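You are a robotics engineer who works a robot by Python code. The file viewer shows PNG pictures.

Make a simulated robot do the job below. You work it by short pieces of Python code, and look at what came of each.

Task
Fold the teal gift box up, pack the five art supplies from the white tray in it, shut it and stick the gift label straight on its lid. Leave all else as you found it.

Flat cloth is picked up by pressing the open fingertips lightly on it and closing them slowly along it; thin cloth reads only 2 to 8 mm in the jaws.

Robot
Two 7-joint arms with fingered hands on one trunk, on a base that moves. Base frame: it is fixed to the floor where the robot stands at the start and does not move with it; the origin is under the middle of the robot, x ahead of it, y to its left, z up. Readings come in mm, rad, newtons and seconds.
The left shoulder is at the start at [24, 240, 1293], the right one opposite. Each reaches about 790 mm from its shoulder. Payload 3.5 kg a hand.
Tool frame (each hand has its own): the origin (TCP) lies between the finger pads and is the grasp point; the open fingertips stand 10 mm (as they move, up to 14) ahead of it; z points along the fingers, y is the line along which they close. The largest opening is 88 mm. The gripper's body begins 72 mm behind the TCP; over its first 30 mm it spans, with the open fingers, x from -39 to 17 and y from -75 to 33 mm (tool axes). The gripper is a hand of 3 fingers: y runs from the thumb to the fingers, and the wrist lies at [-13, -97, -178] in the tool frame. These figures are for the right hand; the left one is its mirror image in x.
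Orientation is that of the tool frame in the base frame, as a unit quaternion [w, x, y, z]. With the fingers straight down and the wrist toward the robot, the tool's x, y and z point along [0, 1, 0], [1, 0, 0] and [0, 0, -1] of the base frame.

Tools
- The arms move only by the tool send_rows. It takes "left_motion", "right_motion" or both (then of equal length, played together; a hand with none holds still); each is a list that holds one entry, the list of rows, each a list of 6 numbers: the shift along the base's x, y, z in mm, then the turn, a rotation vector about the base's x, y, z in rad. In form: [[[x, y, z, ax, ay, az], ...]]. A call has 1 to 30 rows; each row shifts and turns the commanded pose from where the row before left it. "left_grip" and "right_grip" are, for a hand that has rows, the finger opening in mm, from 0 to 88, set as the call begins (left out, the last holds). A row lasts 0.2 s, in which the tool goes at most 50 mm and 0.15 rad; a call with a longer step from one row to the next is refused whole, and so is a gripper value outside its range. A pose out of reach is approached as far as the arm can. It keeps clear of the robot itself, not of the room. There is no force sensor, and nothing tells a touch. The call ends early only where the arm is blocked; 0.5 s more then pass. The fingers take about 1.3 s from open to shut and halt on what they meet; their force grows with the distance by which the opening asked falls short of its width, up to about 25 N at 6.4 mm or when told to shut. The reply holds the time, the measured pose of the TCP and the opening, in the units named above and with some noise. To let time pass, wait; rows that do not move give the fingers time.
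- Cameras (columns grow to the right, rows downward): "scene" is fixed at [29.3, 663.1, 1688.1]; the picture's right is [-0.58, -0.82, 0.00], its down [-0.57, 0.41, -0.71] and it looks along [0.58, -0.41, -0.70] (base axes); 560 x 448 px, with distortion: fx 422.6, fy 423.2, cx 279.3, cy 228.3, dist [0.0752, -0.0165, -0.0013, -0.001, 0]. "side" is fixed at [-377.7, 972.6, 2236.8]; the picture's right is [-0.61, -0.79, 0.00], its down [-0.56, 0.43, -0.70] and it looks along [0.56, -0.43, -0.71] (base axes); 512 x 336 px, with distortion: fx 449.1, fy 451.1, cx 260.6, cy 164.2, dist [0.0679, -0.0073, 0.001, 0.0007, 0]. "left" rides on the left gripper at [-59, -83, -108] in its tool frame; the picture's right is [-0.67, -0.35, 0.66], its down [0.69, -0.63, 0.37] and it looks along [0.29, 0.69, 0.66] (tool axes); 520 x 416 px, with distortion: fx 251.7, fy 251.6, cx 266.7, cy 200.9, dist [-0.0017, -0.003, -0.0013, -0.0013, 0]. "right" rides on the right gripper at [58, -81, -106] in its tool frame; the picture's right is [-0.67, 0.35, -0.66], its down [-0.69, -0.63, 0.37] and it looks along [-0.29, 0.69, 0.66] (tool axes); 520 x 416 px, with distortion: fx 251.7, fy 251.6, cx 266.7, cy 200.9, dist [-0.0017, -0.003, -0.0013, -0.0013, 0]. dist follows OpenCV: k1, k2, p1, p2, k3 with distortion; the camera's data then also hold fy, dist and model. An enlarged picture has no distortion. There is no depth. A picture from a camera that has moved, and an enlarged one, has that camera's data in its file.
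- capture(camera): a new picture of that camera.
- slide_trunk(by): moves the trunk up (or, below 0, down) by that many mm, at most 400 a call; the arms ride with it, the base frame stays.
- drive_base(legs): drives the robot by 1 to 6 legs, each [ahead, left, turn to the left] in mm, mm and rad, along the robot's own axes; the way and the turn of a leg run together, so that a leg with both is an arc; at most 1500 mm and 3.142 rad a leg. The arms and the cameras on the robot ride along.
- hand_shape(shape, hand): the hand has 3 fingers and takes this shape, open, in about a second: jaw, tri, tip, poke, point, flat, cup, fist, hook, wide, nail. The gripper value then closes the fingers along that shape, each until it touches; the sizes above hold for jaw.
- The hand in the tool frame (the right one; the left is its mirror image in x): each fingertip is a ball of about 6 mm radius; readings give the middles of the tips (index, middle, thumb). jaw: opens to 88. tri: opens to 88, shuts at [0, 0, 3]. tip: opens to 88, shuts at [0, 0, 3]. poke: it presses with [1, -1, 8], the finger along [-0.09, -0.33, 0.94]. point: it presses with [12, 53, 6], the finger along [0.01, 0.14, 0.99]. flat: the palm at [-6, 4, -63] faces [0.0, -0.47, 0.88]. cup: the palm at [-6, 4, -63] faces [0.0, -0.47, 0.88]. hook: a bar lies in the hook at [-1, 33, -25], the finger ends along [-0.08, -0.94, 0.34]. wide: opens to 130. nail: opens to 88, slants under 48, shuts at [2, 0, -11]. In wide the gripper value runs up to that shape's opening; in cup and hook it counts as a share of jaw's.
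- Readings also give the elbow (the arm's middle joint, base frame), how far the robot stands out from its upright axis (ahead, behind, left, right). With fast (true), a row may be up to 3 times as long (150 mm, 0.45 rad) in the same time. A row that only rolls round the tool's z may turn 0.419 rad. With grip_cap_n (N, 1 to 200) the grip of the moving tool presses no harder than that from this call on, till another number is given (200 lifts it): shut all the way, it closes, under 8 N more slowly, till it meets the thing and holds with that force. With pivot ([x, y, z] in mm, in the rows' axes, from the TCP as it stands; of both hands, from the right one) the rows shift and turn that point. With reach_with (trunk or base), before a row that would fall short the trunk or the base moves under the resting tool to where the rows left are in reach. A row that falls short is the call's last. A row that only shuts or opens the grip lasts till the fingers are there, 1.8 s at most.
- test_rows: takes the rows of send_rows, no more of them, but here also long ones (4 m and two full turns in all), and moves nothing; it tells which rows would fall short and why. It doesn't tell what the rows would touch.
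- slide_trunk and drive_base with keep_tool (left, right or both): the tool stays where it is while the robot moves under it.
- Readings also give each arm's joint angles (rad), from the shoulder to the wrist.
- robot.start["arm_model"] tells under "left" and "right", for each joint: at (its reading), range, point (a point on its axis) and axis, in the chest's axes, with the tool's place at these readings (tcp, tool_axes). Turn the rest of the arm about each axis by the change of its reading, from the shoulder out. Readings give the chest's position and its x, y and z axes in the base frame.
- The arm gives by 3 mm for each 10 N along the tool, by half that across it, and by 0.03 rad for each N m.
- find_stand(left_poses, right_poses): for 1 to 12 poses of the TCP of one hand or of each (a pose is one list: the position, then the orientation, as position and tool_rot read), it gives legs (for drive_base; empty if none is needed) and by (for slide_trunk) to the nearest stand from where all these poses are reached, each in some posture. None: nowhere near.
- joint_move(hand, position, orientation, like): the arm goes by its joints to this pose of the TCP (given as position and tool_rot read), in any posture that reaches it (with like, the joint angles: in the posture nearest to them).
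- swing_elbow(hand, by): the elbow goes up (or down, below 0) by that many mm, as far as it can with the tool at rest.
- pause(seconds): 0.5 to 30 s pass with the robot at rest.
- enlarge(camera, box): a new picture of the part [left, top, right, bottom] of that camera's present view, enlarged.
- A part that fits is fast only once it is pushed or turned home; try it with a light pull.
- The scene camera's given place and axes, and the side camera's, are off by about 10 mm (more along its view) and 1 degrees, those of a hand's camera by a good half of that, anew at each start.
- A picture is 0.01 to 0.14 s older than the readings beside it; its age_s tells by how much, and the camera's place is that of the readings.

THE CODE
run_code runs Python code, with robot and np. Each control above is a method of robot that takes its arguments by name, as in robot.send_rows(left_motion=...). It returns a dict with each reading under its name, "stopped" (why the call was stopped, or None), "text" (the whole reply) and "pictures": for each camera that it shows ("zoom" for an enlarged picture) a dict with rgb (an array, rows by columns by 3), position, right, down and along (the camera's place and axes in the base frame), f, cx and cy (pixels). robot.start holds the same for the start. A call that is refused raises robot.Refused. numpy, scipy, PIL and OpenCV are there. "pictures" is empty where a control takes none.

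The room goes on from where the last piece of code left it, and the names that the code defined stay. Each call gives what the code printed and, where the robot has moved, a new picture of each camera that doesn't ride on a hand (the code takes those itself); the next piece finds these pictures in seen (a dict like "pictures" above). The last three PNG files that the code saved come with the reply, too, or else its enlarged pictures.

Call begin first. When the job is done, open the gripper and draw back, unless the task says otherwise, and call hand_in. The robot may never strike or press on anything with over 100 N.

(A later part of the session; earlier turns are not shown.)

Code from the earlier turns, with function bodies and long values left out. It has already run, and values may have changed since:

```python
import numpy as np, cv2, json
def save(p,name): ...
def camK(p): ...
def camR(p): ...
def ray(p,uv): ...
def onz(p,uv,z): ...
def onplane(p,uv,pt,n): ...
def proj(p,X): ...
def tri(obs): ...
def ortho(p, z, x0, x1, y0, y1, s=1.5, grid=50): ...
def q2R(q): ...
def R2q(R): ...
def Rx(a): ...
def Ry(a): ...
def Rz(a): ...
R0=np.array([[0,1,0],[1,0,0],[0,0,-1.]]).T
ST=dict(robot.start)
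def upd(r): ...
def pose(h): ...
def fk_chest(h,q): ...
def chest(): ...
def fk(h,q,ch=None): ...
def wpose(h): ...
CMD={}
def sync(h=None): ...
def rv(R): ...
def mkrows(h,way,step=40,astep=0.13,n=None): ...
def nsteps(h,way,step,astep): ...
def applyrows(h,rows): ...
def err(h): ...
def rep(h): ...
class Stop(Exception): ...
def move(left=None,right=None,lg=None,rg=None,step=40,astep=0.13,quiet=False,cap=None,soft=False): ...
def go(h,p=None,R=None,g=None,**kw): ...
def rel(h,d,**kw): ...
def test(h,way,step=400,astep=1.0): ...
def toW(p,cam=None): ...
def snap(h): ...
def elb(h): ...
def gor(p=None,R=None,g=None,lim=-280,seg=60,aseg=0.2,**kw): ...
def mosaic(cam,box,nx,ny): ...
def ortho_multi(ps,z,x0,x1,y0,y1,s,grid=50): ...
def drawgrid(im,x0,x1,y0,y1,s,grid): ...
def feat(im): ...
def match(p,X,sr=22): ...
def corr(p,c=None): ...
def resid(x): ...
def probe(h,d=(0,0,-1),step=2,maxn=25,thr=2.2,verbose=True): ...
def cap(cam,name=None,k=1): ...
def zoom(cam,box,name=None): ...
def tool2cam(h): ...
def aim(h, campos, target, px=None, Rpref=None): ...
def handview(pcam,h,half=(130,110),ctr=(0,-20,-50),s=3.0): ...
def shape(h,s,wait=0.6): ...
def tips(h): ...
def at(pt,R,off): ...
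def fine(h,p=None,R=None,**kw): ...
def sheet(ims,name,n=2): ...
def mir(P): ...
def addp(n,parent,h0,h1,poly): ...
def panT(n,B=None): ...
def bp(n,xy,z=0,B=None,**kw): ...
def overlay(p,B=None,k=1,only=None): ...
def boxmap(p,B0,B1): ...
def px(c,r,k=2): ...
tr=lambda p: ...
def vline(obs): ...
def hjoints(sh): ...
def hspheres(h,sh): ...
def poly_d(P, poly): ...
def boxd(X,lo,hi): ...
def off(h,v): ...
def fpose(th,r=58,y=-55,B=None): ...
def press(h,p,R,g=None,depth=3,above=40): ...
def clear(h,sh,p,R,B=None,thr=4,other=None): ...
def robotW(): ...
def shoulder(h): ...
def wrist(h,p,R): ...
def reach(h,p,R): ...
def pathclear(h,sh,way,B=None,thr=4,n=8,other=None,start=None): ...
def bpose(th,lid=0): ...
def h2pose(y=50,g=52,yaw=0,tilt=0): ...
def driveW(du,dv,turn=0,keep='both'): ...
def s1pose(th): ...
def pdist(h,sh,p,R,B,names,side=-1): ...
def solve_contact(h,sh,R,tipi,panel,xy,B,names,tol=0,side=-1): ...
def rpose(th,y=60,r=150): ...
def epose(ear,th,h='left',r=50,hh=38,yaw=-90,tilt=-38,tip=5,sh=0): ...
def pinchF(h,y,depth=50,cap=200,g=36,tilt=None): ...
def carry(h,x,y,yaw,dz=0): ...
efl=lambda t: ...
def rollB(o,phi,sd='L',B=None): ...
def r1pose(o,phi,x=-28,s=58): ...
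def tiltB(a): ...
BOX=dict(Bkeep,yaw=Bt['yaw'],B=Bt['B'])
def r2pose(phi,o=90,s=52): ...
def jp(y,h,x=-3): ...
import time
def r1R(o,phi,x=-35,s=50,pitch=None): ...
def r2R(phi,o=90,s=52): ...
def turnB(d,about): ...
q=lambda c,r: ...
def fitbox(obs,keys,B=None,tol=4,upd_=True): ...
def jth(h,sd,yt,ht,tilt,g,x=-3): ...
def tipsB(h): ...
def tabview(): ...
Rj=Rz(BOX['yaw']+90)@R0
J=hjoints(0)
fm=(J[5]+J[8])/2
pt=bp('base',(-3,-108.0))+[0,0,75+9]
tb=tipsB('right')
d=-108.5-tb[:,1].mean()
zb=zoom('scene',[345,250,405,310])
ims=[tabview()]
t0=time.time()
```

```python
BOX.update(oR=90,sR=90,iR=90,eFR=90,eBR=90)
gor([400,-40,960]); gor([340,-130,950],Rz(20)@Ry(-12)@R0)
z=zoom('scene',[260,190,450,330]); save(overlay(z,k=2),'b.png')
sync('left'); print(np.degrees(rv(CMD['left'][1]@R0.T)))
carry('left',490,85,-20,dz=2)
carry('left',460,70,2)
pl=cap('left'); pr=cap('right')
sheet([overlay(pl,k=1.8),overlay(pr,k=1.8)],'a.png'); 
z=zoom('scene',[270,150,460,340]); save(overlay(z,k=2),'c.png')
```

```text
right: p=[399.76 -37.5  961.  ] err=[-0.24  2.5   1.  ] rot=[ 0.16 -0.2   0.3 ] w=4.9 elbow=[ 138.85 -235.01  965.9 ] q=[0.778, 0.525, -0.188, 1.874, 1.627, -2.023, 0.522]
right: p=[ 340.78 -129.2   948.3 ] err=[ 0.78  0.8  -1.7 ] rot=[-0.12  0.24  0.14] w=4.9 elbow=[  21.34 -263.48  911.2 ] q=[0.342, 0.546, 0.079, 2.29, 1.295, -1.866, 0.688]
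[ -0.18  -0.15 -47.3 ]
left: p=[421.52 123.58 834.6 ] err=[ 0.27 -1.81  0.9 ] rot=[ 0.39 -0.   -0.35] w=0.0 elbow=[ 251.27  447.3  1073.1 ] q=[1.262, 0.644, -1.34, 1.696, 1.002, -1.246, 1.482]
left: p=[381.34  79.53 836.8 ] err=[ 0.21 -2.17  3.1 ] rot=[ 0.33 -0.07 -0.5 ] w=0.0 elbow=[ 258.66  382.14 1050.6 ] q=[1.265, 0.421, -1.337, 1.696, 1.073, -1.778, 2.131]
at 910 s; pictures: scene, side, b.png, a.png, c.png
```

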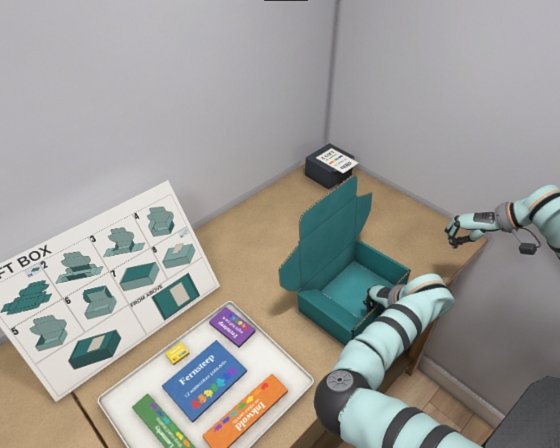

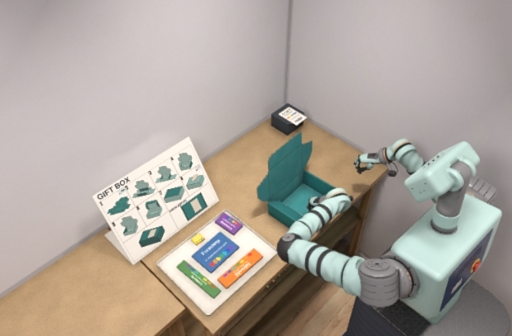

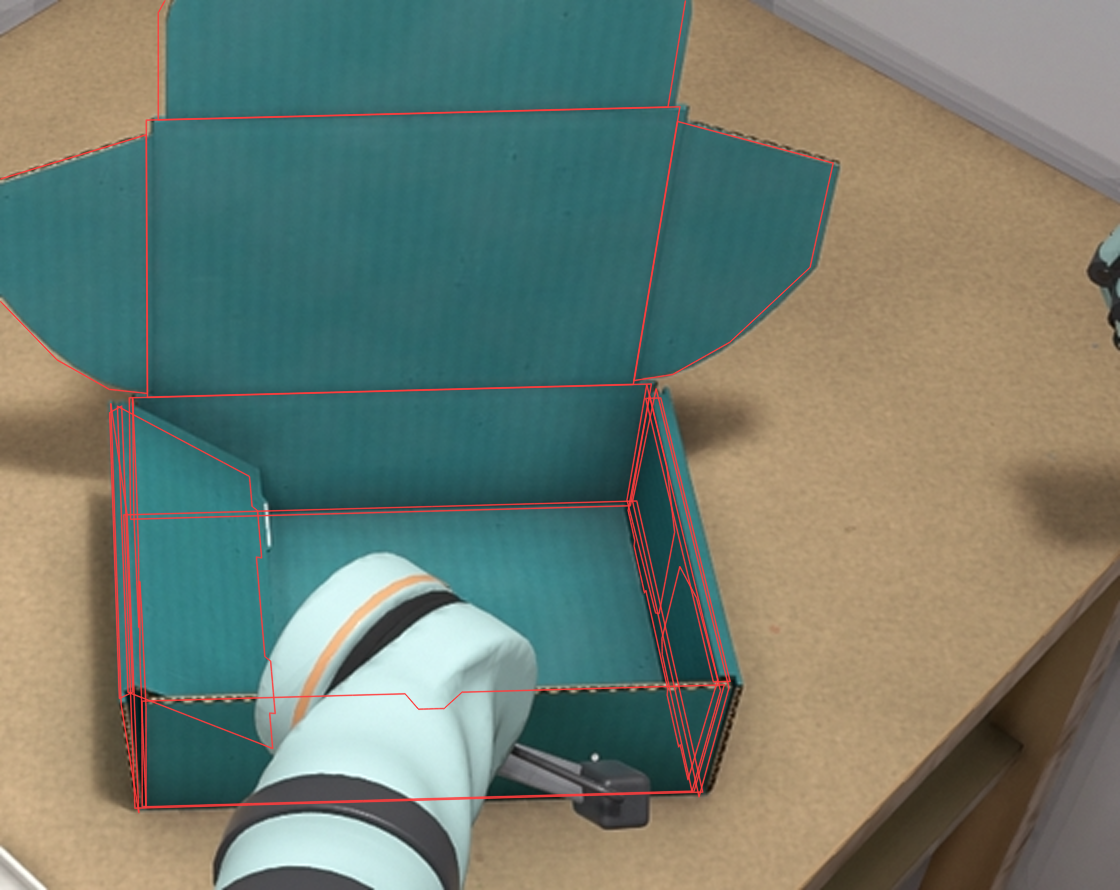

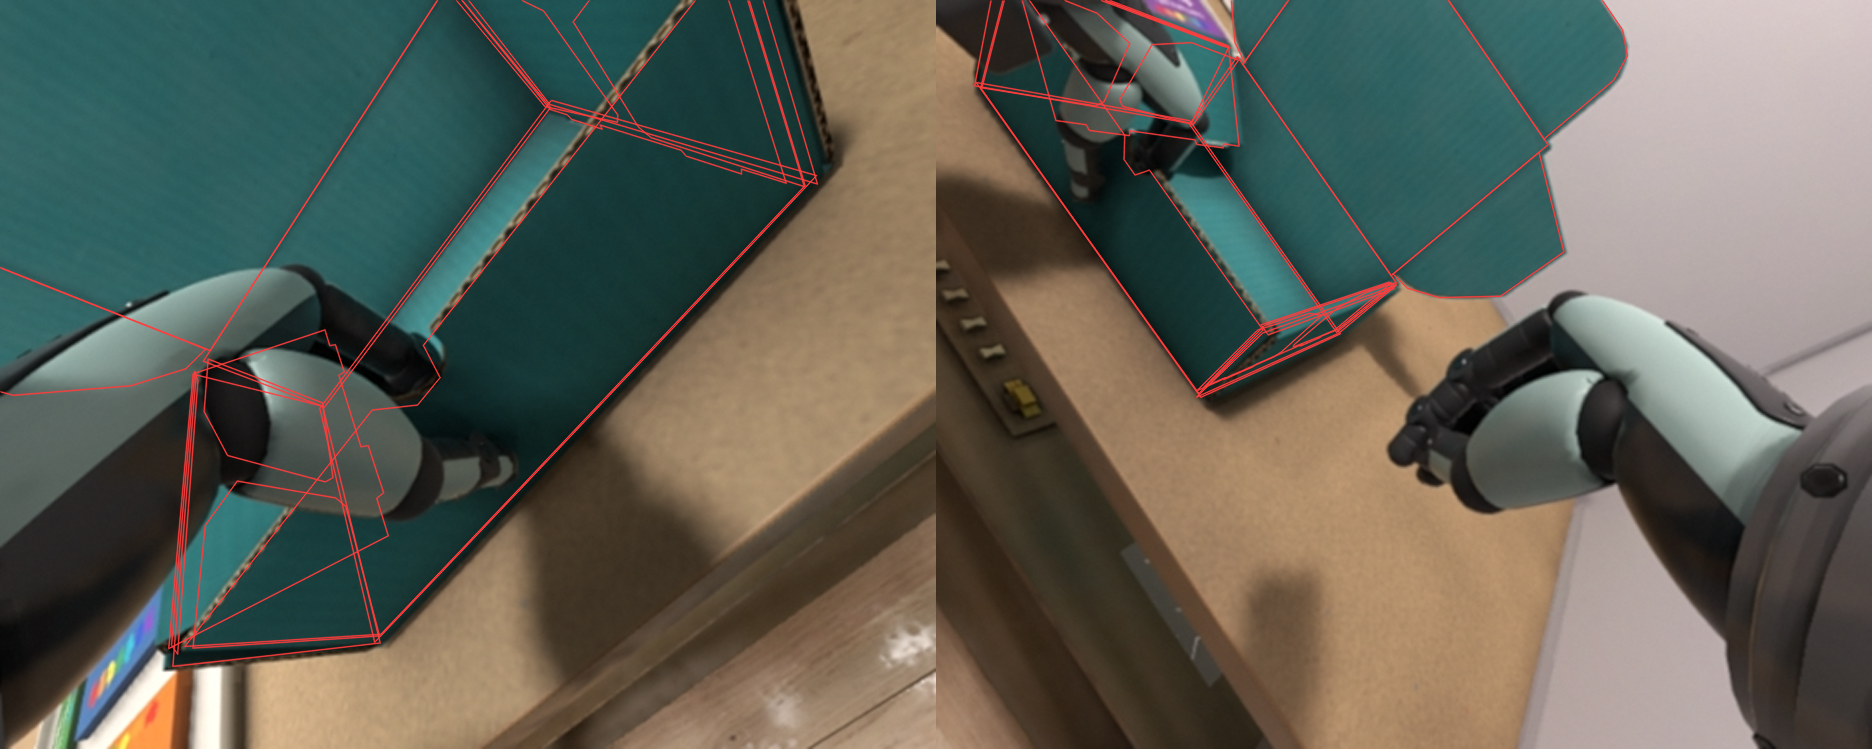

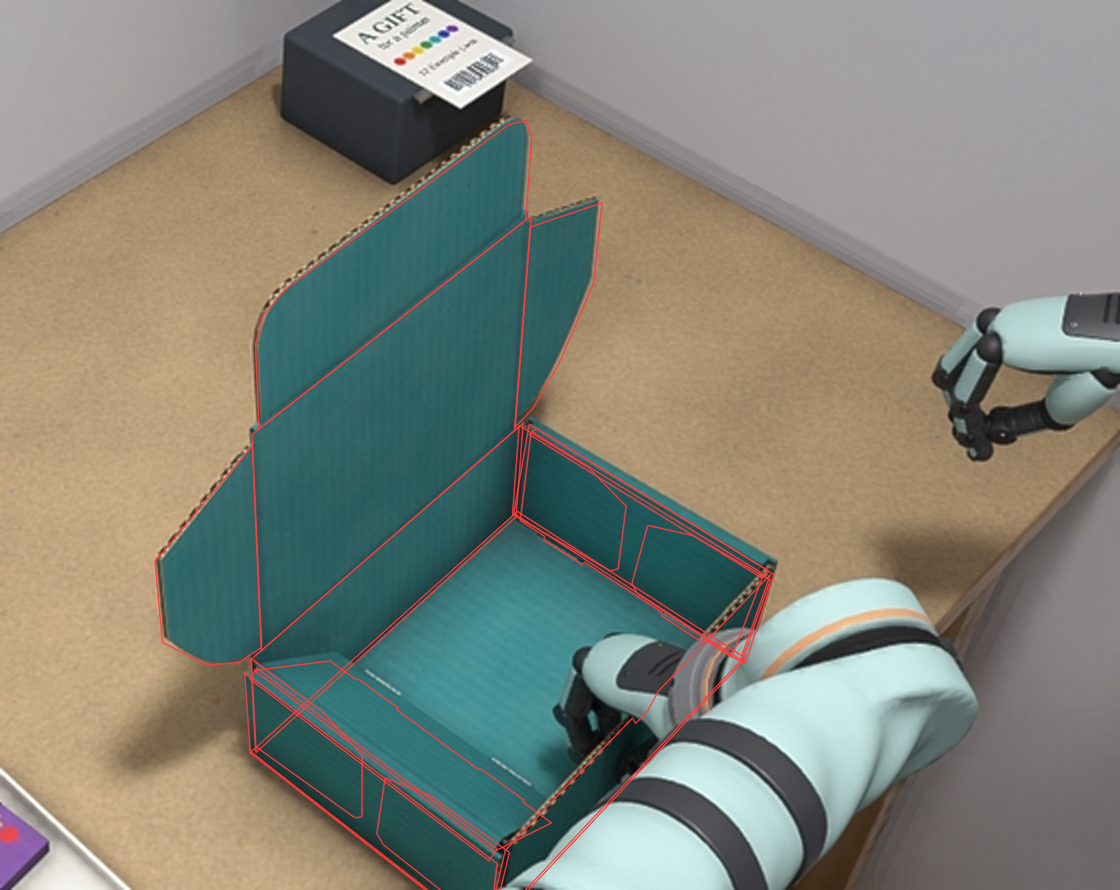

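```python
rel('left',[0,0,-3],step=2,quiet=True); go('left',g=36,quiet=True); rel('left',[0,0,85],quiet=True)
go('right',g=50,quiet=True); print(ST['right_fingertips'])
BOX.update(oL=86,sL=75,iL=54)
p,R=jth('left','L',134,125,0,60)
way=[(CMD['left'][0]+[0,20,15],Rz(-45)@R0),(p,R)]
print(pathclear('left',60,way,thr=8),test('left',way)[:100])
move(left=way,lg=60); 
pl=cap('left'); pr=cap('right')
sheet([overlay(pl,k=1.8),overlay(pr,k=1.8)],'a.png'); 
z=zoom('scene',[270,170,460,360]); save(overlay(z,k=2),'c.png')
```

```text
[[6.7, 31.1, 3.3], [-8.6, 31.8, 2.8], [0.5, -31.5, 2.0]]
{} every row is in reach
left fingertips at the last pose, as now bent (base frame): [[423.0, 211.0, 92
left: p=[452.04 166.03 931.3 ] err=[-1.54 -1.81  1.13] rot=[-0.59 -0.19 -0.33] w=57.4 elbow=[ 252.48  466.45 1089.8 ] q=[1.258, 0.712, -0.942, 1.356, 2.086, -1.367, -0.354]
at 919 s; pictures: scene, side, a.png, c.png
```

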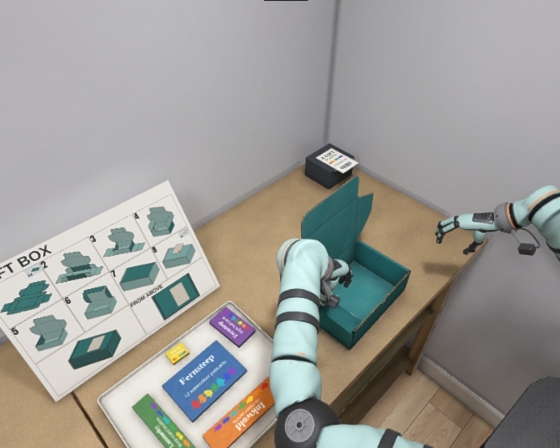

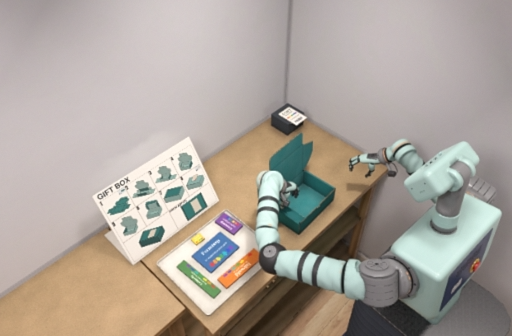

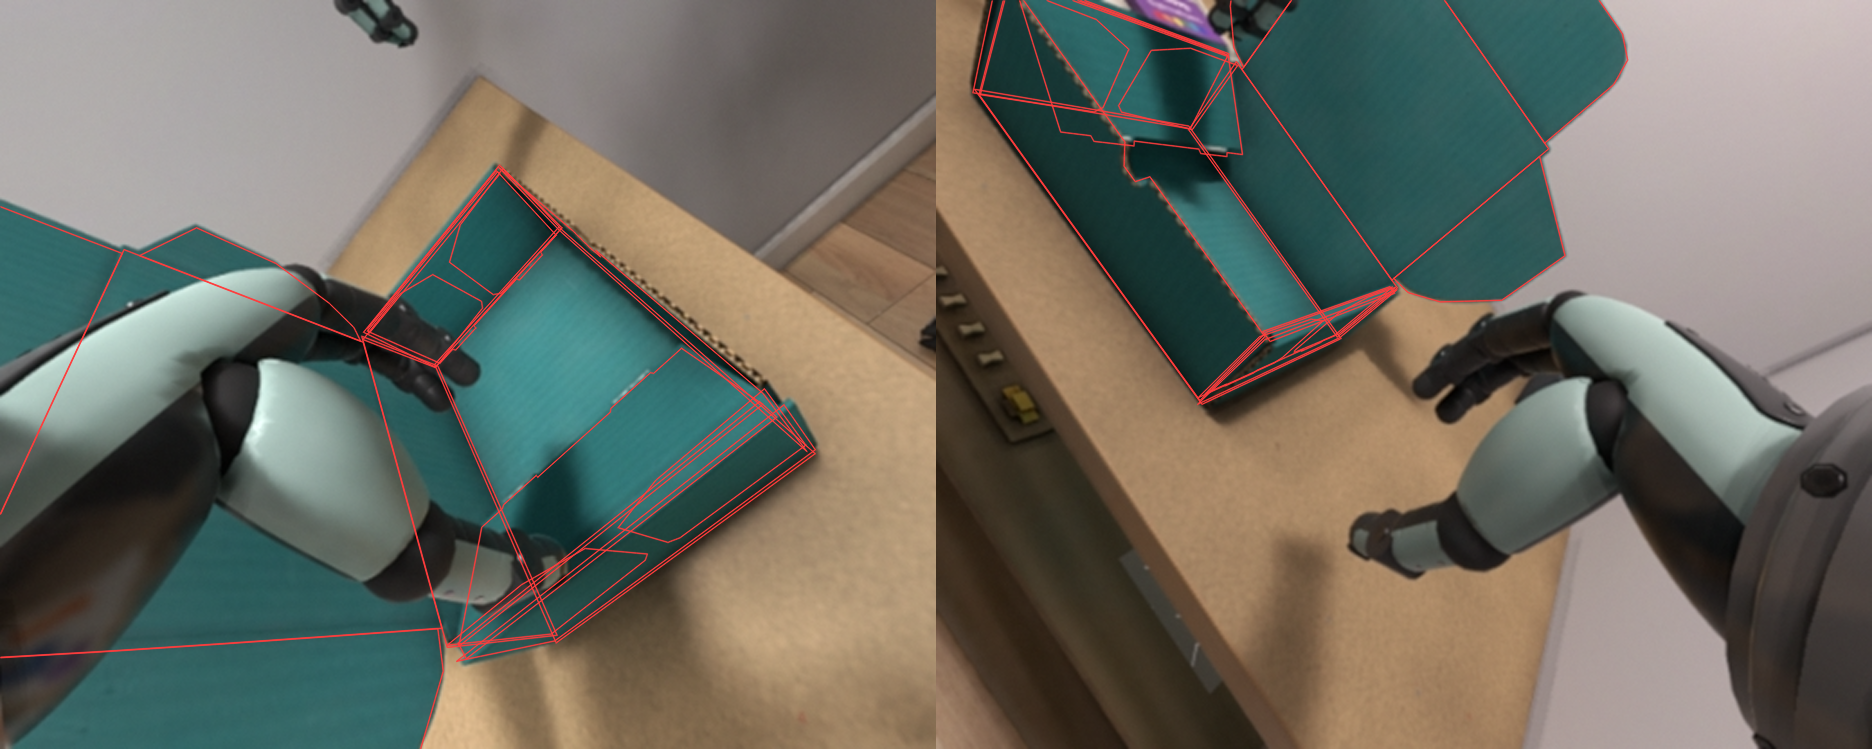

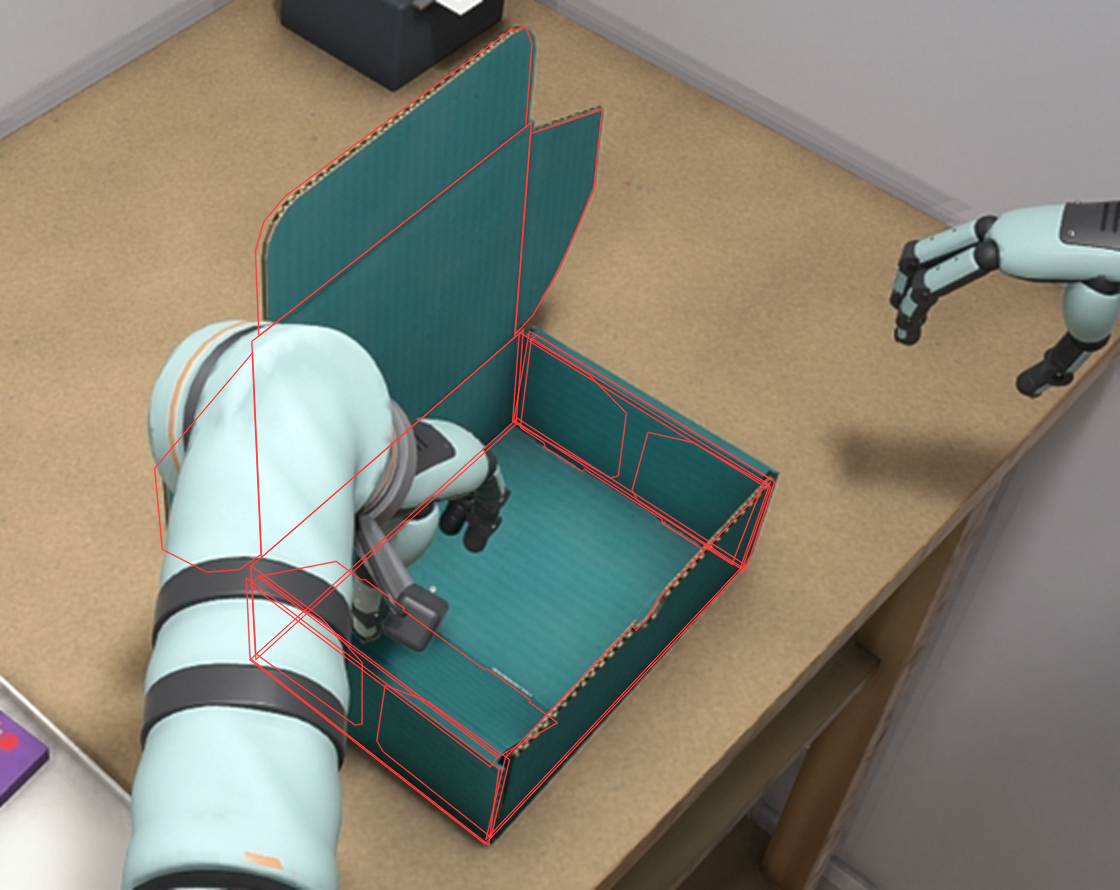

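```python
fine('left',*jth('left','L',132,70,0,54),g=54)
go('left',*jth('left','L',129,40,0,54),step=8,quiet=True); print(tipsB('left').tolist())
ims=[]
for yt,ht,g in((126,31,48),(125,25,38),(124,21,26),(123,19,18),(122,19,12),(121.5,19,7),(121.5,19,2)):
    p,R=jth('left','L',yt,ht,0,max(g,6)); go('left',p,R,g=g,step=3,quiet=True); upd(robot.pause(seconds=0.5))
    print(g,ST['left_gripper_width'],tipsB('left').tolist(),err('left')[0].round(1))
    if g<=26: ims.append(zoom('left',[380,180,480,260])['rgb'])
sheet(ims,'a.png',n=3)
```

```text
left: p=[454.03 165.82 875.6 ] err=[ 0.48 -3.02  0.18] rot=[-0.14 -0.34 -0.33] w=52.8 elbow=[ 243.79  456.99 1062.9 ] q=[1.176, 0.651, -0.949, 1.281, 2.007, -1.306, -0.456]
[[-7.4, 63.0, 39.2], [7.4, 64.3, 40.2], [-2.5, 131.2, 40.5]]
48 46.9 [[-8.0, 67.1, 31.1], [6.7, 68.1, 32.0], [-2.6, 128.6, 31.4]] [0.4 1.9 0.7]
38 28.9 [[-8.6, 82.5, 25.3], [5.7, 82.2, 25.8], [-3.4, 121.0, 26.9]] [-0.5  2.5  0.3]
26 17.4 [[-7.9, 94.2, 20.9], [6.4, 94.1, 21.4], [-3.3, 122.8, 20.3]] [0.1 2.6 0.4]
18 18.3 [[-7.7, 97.8, 19.4], [6.6, 97.6, 19.9], [-1.8, 128.4, 19.0]] [0.3 2.4 1.1]
12 11.1 [[-8.0, 105.6, 17.4], [6.8, 103.7, 19.5], [-2.3, 122.4, 20.2]] [0.6 2.3 0.1]
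7 9.4 [[-7.2, 110.3, 19.6], [6.7, 106.9, 20.2], [0.1, 126.2, 21.4]] [0.8 3.4 0.9]
2 8.2 [[-4.6, 110.3, 20.4], [6.8, 108.0, 19.3], [-0.6, 125.8, 21.1]] [1.1 3.1 1.2]
at 932 s; pictures: scene, side, a.png
```

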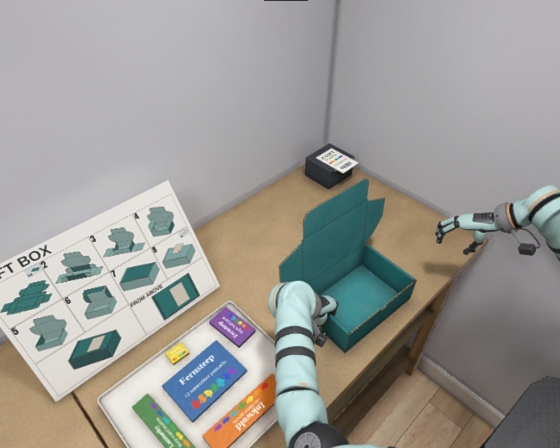

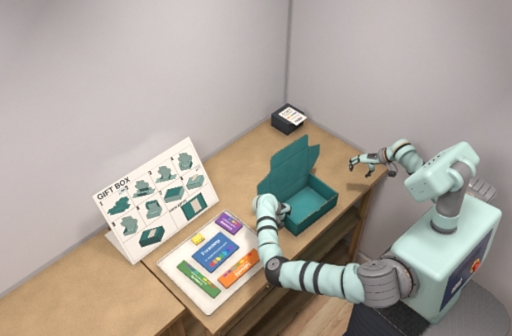

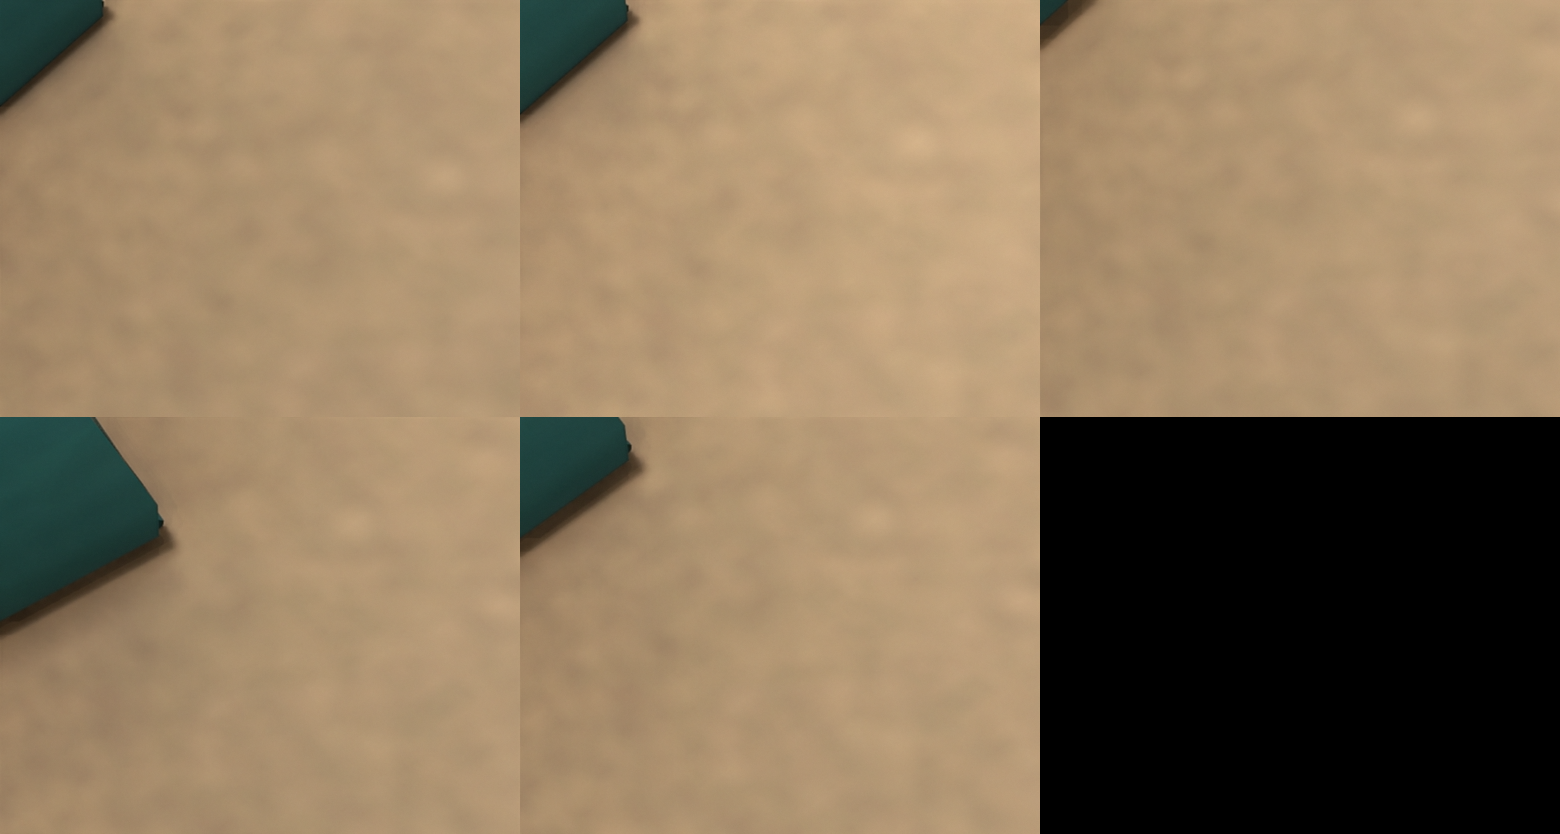

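```python
rel('left',[0,0,-5],step=2); print(ST['left_gripper_width'],tipsB('left').tolist())
p,R=aim('right',np.array([330,-110,1030.]),[480,178,805],px=(190,120),Rpref=Rz(60)@Ry(-10)@R0)
print(p,np.degrees(rv(R@R0.T)),reach('right',p,R),wrist('right',p,R),pathclear('right',50,[(p,R)],thr=15,other=(2,*CMD['left'])),test('right',[(p,R)])[:100])
```

```text
left: p=[452.29 188.06 821.8 ] err=[-0.28  2.75  2.8 ] rot=[-0.24 -0.1   0.02] w=8.3 elbow=[ 233.11  457.97 1033.8 ] q=[1.079, 0.627, -0.934, 1.21, 1.97, -1.257, -0.588]
8.3 [[-6.0, 110.0, 17.0], [5.4, 107.7, 16.0], [-2.0, 125.5, 17.7]]
[450.57 -62.21 930.47] [ 1.35 -9.5  55.81] 454 [ 384.85 -165.99 1092.25] {} every row is in reach
right fingertips at the last pose, as now bent (base frame): [[464.0, 41.0, 93
at 933 s; pictures: scene, side
```

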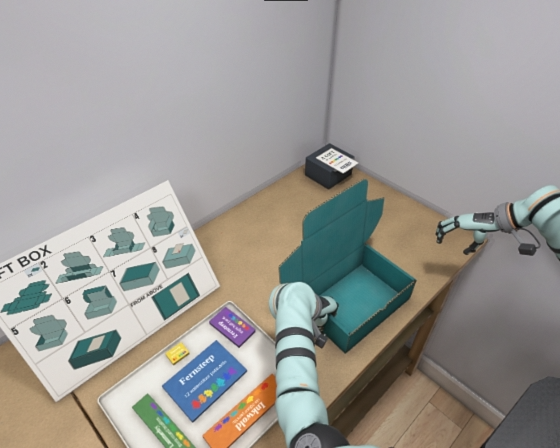

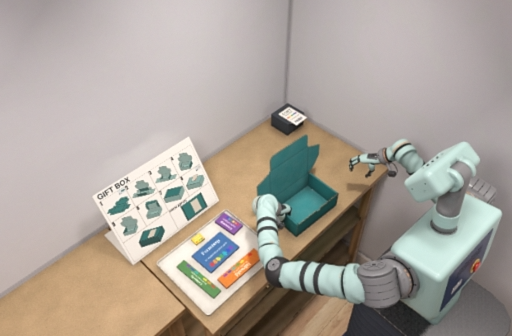

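```python
gor(p,R)
go('left',g=30,quiet=True); rel('left',[0,0,88],step=20)
pr=cap('right'); save(overlay(pr,k=2),'a.png')
z=zoom('scene',[270,170,460,360]); save(overlay(z,k=2),'c.png')
uv=proj(pr,bp('base',(10,108))); zz=zoom('right',[uv[0]-70,uv[1]-56,uv[0]+70,uv[1]+56]); save(cv2.resize(zz['rgb'],None,fx=2,fy=2),'b.png')
```

```text
right: p=[450.63 -60.84 930.  ] err=[ 0.06  1.37 -0.47] rot=[-0.23  0.07  0.38] w=48.5 elbow=[ 137.72 -223.6   958.4 ] q=[0.75, 0.468, -0.079, 1.623, 1.571, -1.777, -0.037]
left: p=[454.61 188.   909.  ] err=[2.04 2.69 2.  ] rot=[-0.12 -0.11  0.02] w=30.3 elbow=[ 244.37  480.49 1082.9 ] q=[1.208, 0.737, -0.941, 1.346, 2.08, -1.349, -0.417]
at 940 s; pictures: scene, side, a.png, c.png, b.png
```

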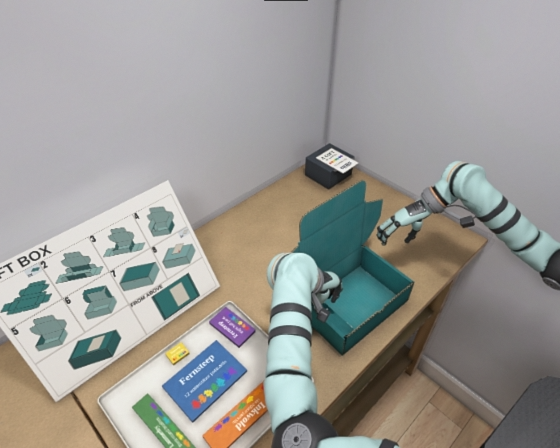

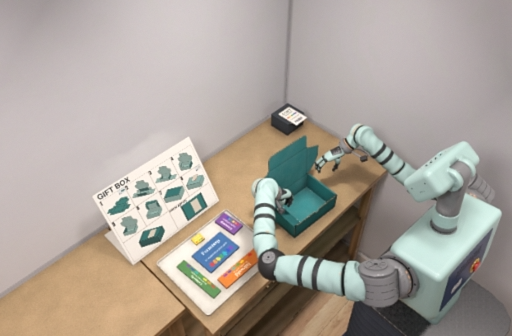

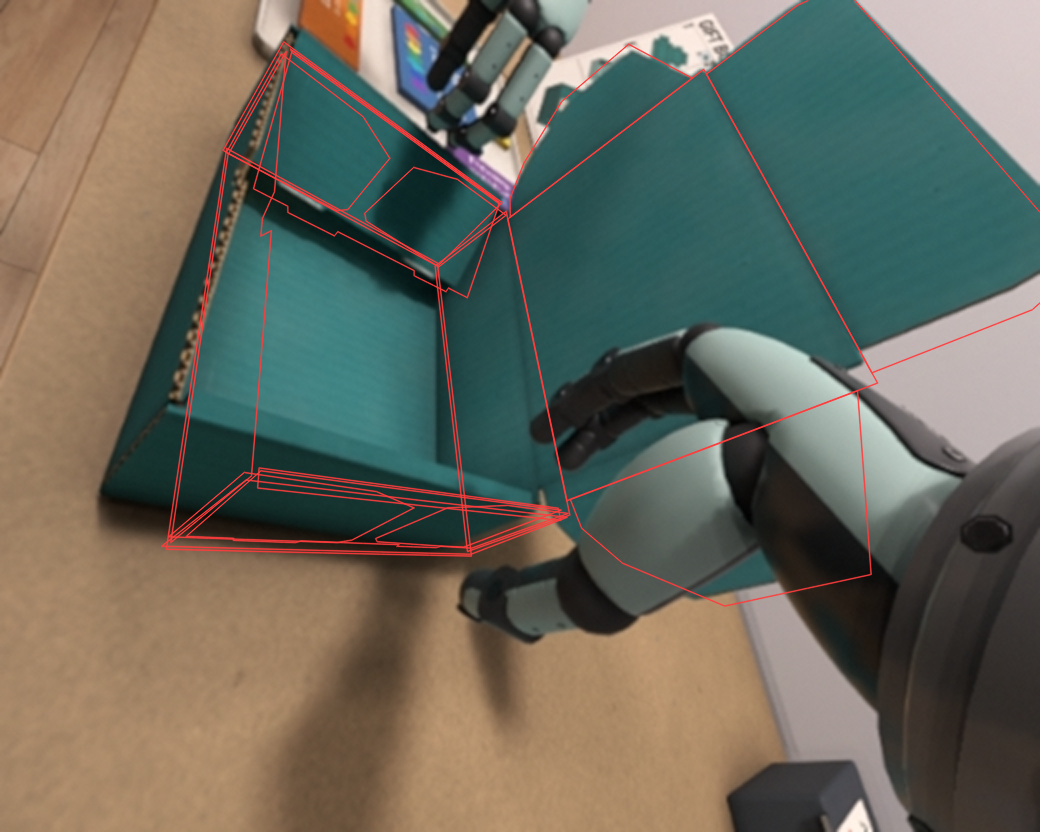

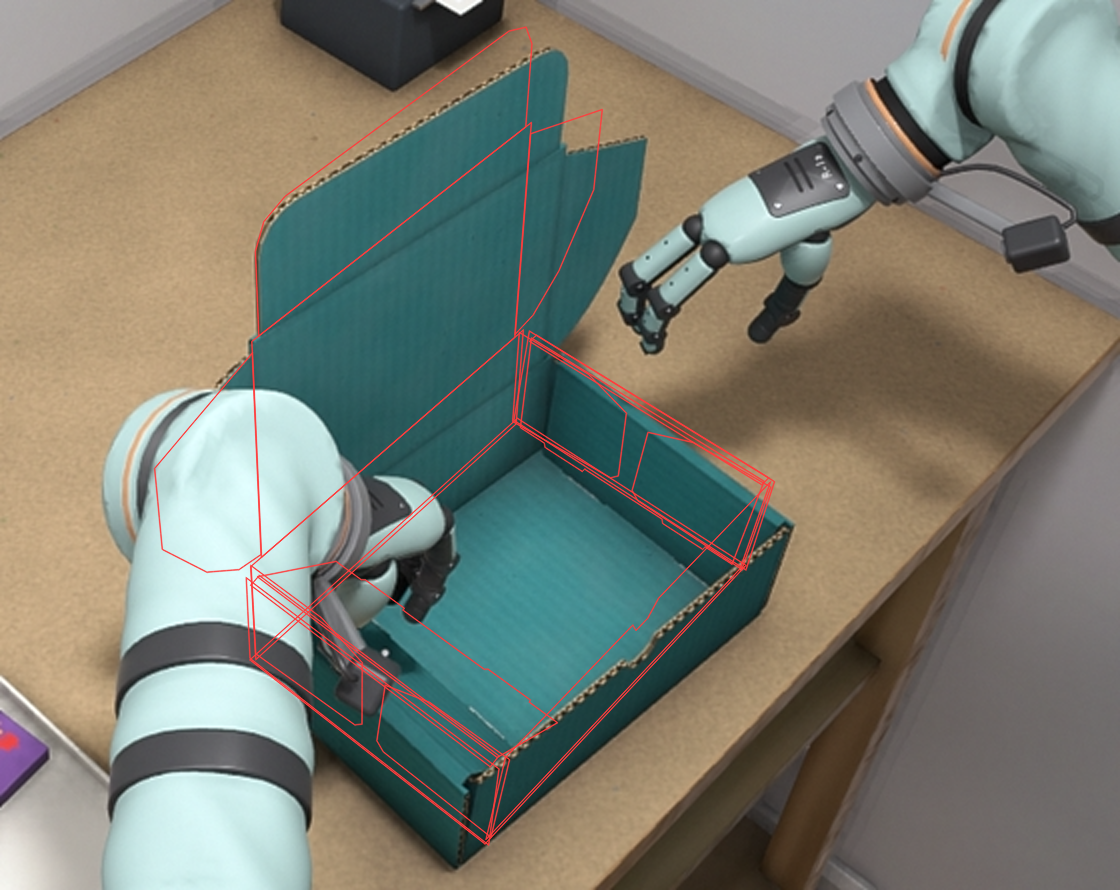

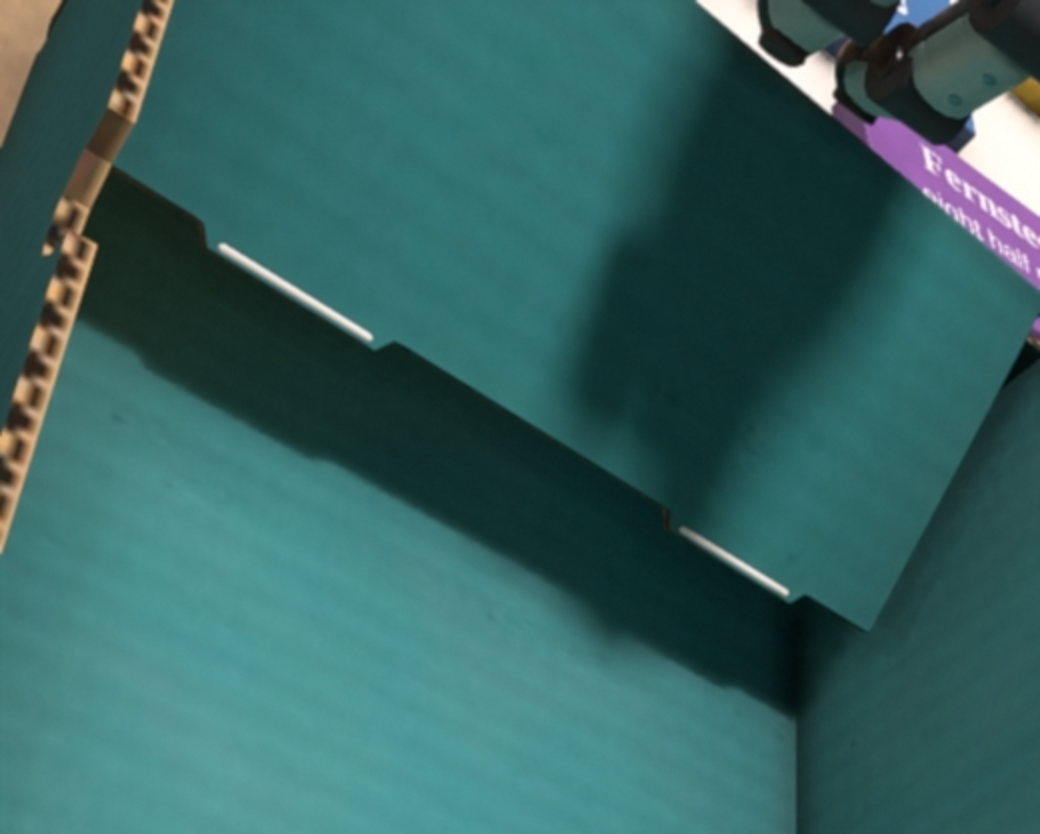

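```python
obs=[(z,'lid',(301.2,104.7),px(252,341)),(z,'lid',(301.2,-104.7),px(566,147)),(z,'dR',(271,-170.3),px(646,139)),(z,'F',(-151.7,112.5,-1.5),px(474,778)),(z,'F',(-151.7,-112.5,-1.5),px(787,530)),(z,'oL',(-78,115.5,-1.5),px(458,866)),(pr,'lid',(301.2,-104.7),px(862,366)),(pr,'F',(-151.7,-112.5,-1.5),px(178,399))]
fitbox(obs,['x','y','yaw','B','F'],tol=5)
ps=cap('scene'); uv=proj(ps,bp('sL',(-74,194))); z2=zoom('scene',[uv[0]-22,uv[1]-20,uv[0]+22,uv[1]+22])
uv=proj(pr,bp('sL',(-74,194))); print(uv); z3=zoom('right',[uv[0]-35,max(uv[1]-28,0),uv[0]+35,max(uv[1]-28,0)+56])
sheet([cv2.resize(z2['rgb'],None,fx=1.7,fy=1.7),cv2.resize(z3['rgb'],None,fx=1.7,fy=1.7)],'a.png')
save(overlay(pr,k=2),'b.png')
```

```text
{'x': 449.5, 'y': 80.6, 'yaw': -4.4, 'B': 85.8, 'F': 90.6} resid [-0.6 -0.1  0.4 -1.5  0.8 -1.3 -0.1  0.3 -0.6 -1.7 -0.6  1.1  1.3 -1.9 -0.7  0.3]
[149.02  17.39]
at 940 s; pictures: a.png, b.png
```

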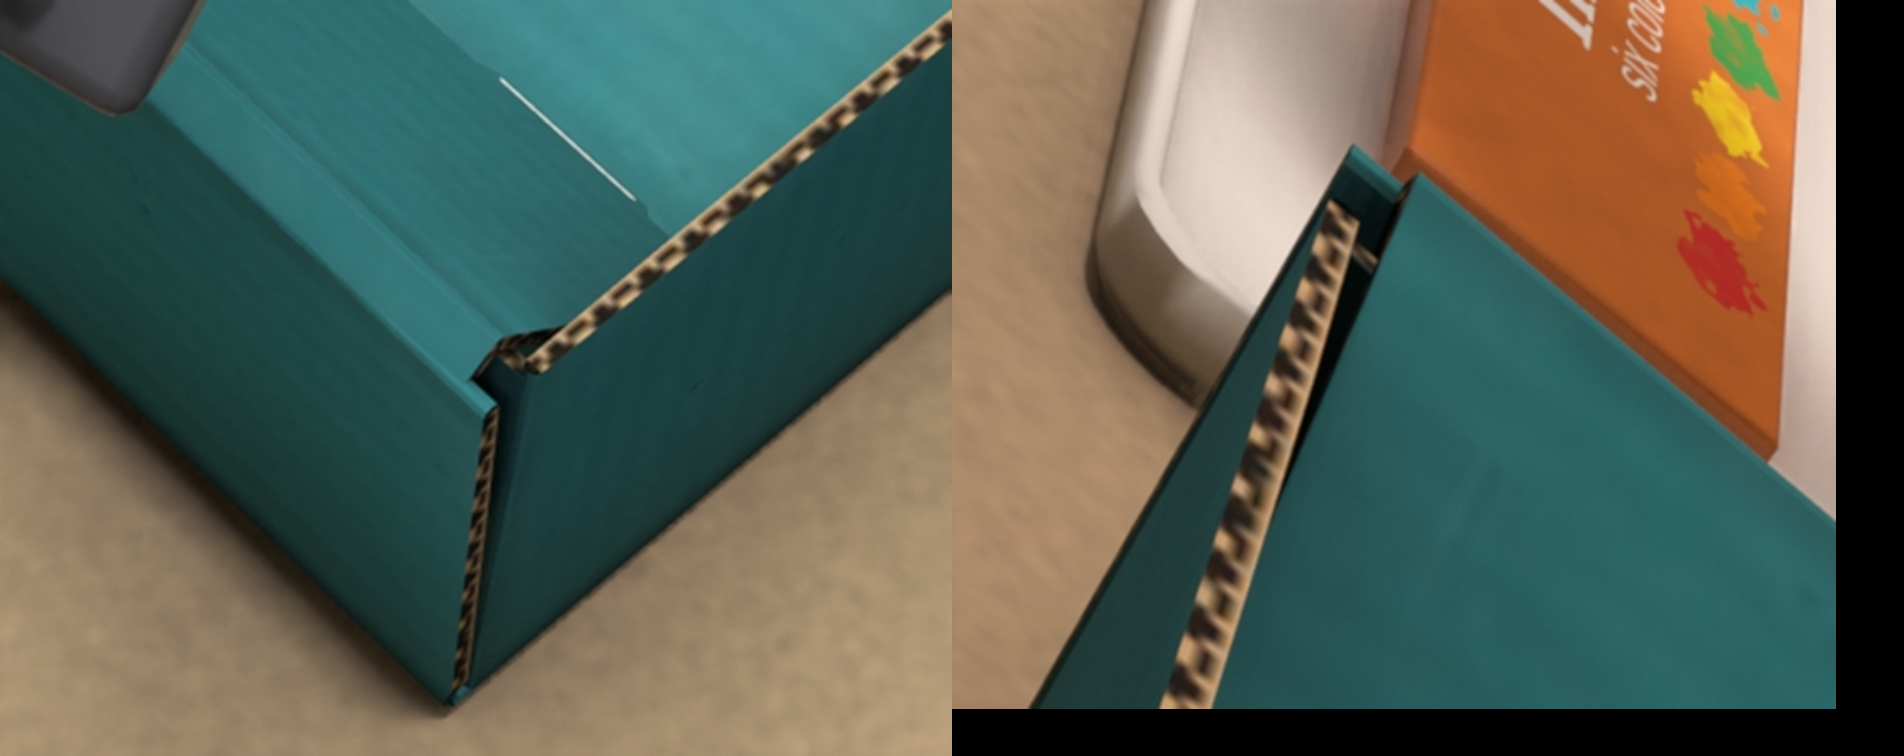

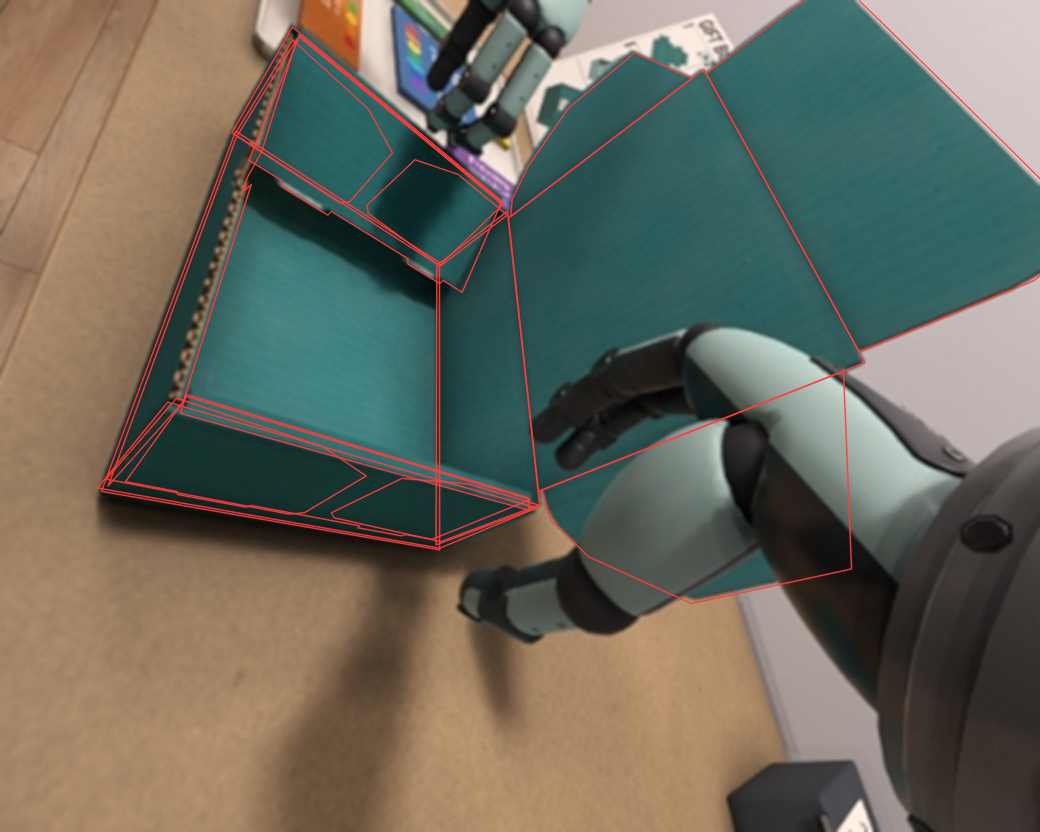

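```python
BOX.update(oL=88,sL=62,iL=73)
XL=12
fine('left',*jth('left','L',130,100,0,54,x=XL),g=54)
fine('left',*jth('left','L',128,42,0,54,x=XL),step=10); print(tipsB('left').tolist())
for yt,ht,g in((124,31,46),(123,24,32),(122,19,18),(121.5,17,0)):
    p,R=jth('left','L',yt,ht,0,max(g,6),x=XL); go('left',p,R,g=g,step=3,quiet=True); upd(robot.pause(seconds=0.7))
    print(g,ST['left_gripper_width'],tipsB('left').tolist(),err('left')[0].round(1))
pr=cap('right'); save(overlay(pr,k=2),'a.png')
z=zoom('scene',[270,170,460,360]); save(overlay(z,k=2),'c.png')
uv=proj(pr,bp('base',(0,108))); zz=zoom('right',[uv[0]-60,uv[1]-48,uv[0]+60,uv[1]+48]); save(cv2.resize(zz['rgb'],None,fx=2,fy=2),'b.png')
```

```text
left: p=[469.95 179.39 907.1 ] err=[1.04 3.   1.68] rot=[-0.23  0.03  0.21] w=53.6 elbow=[ 255.33  449.29 1087.  ] q=[1.255, 0.644, -0.929, 1.159, 2.173, -1.459, -0.565]
left: p=[468.9  173.38 845.6 ] err=[ 0.14 -1.02 -1.82] rot=[ 0.11 -0.01 -0.24] w=53.9 elbow=[ 250.08  431.49 1052.8 ] q=[1.18, 0.56, -0.934, 1.061, 2.093, -1.393, -0.684]
[[6.5, 60.6, 40.9], [22.0, 61.9, 40.7], [12.2, 127.8, 40.9]]
46 46.1 [[5.4, 64.2, 30.8], [19.9, 66.5, 32.8], [10.7, 125.0, 32.2]] [-1.1  0.9  1.3]
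32 25.7 [[7.3, 85.0, 23.0], [20.9, 85.2, 23.2], [12.2, 120.9, 23.1]] [-0.3  1.4 -0.8]
18 12.0 [[7.5, 95.9, 16.5], [21.5, 96.0, 18.1], [12.3, 121.5, 19.7]] [-0.1 -0.1 -0.6]
0 8.9 [[8.9, 107.2, 17.5], [18.6, 106.3, 16.5], [10.3, 123.0, 18.4]] [-1.7  0.7 -0. ]
at 952 s; pictures: scene, side, a.png, c.png, b.png
```

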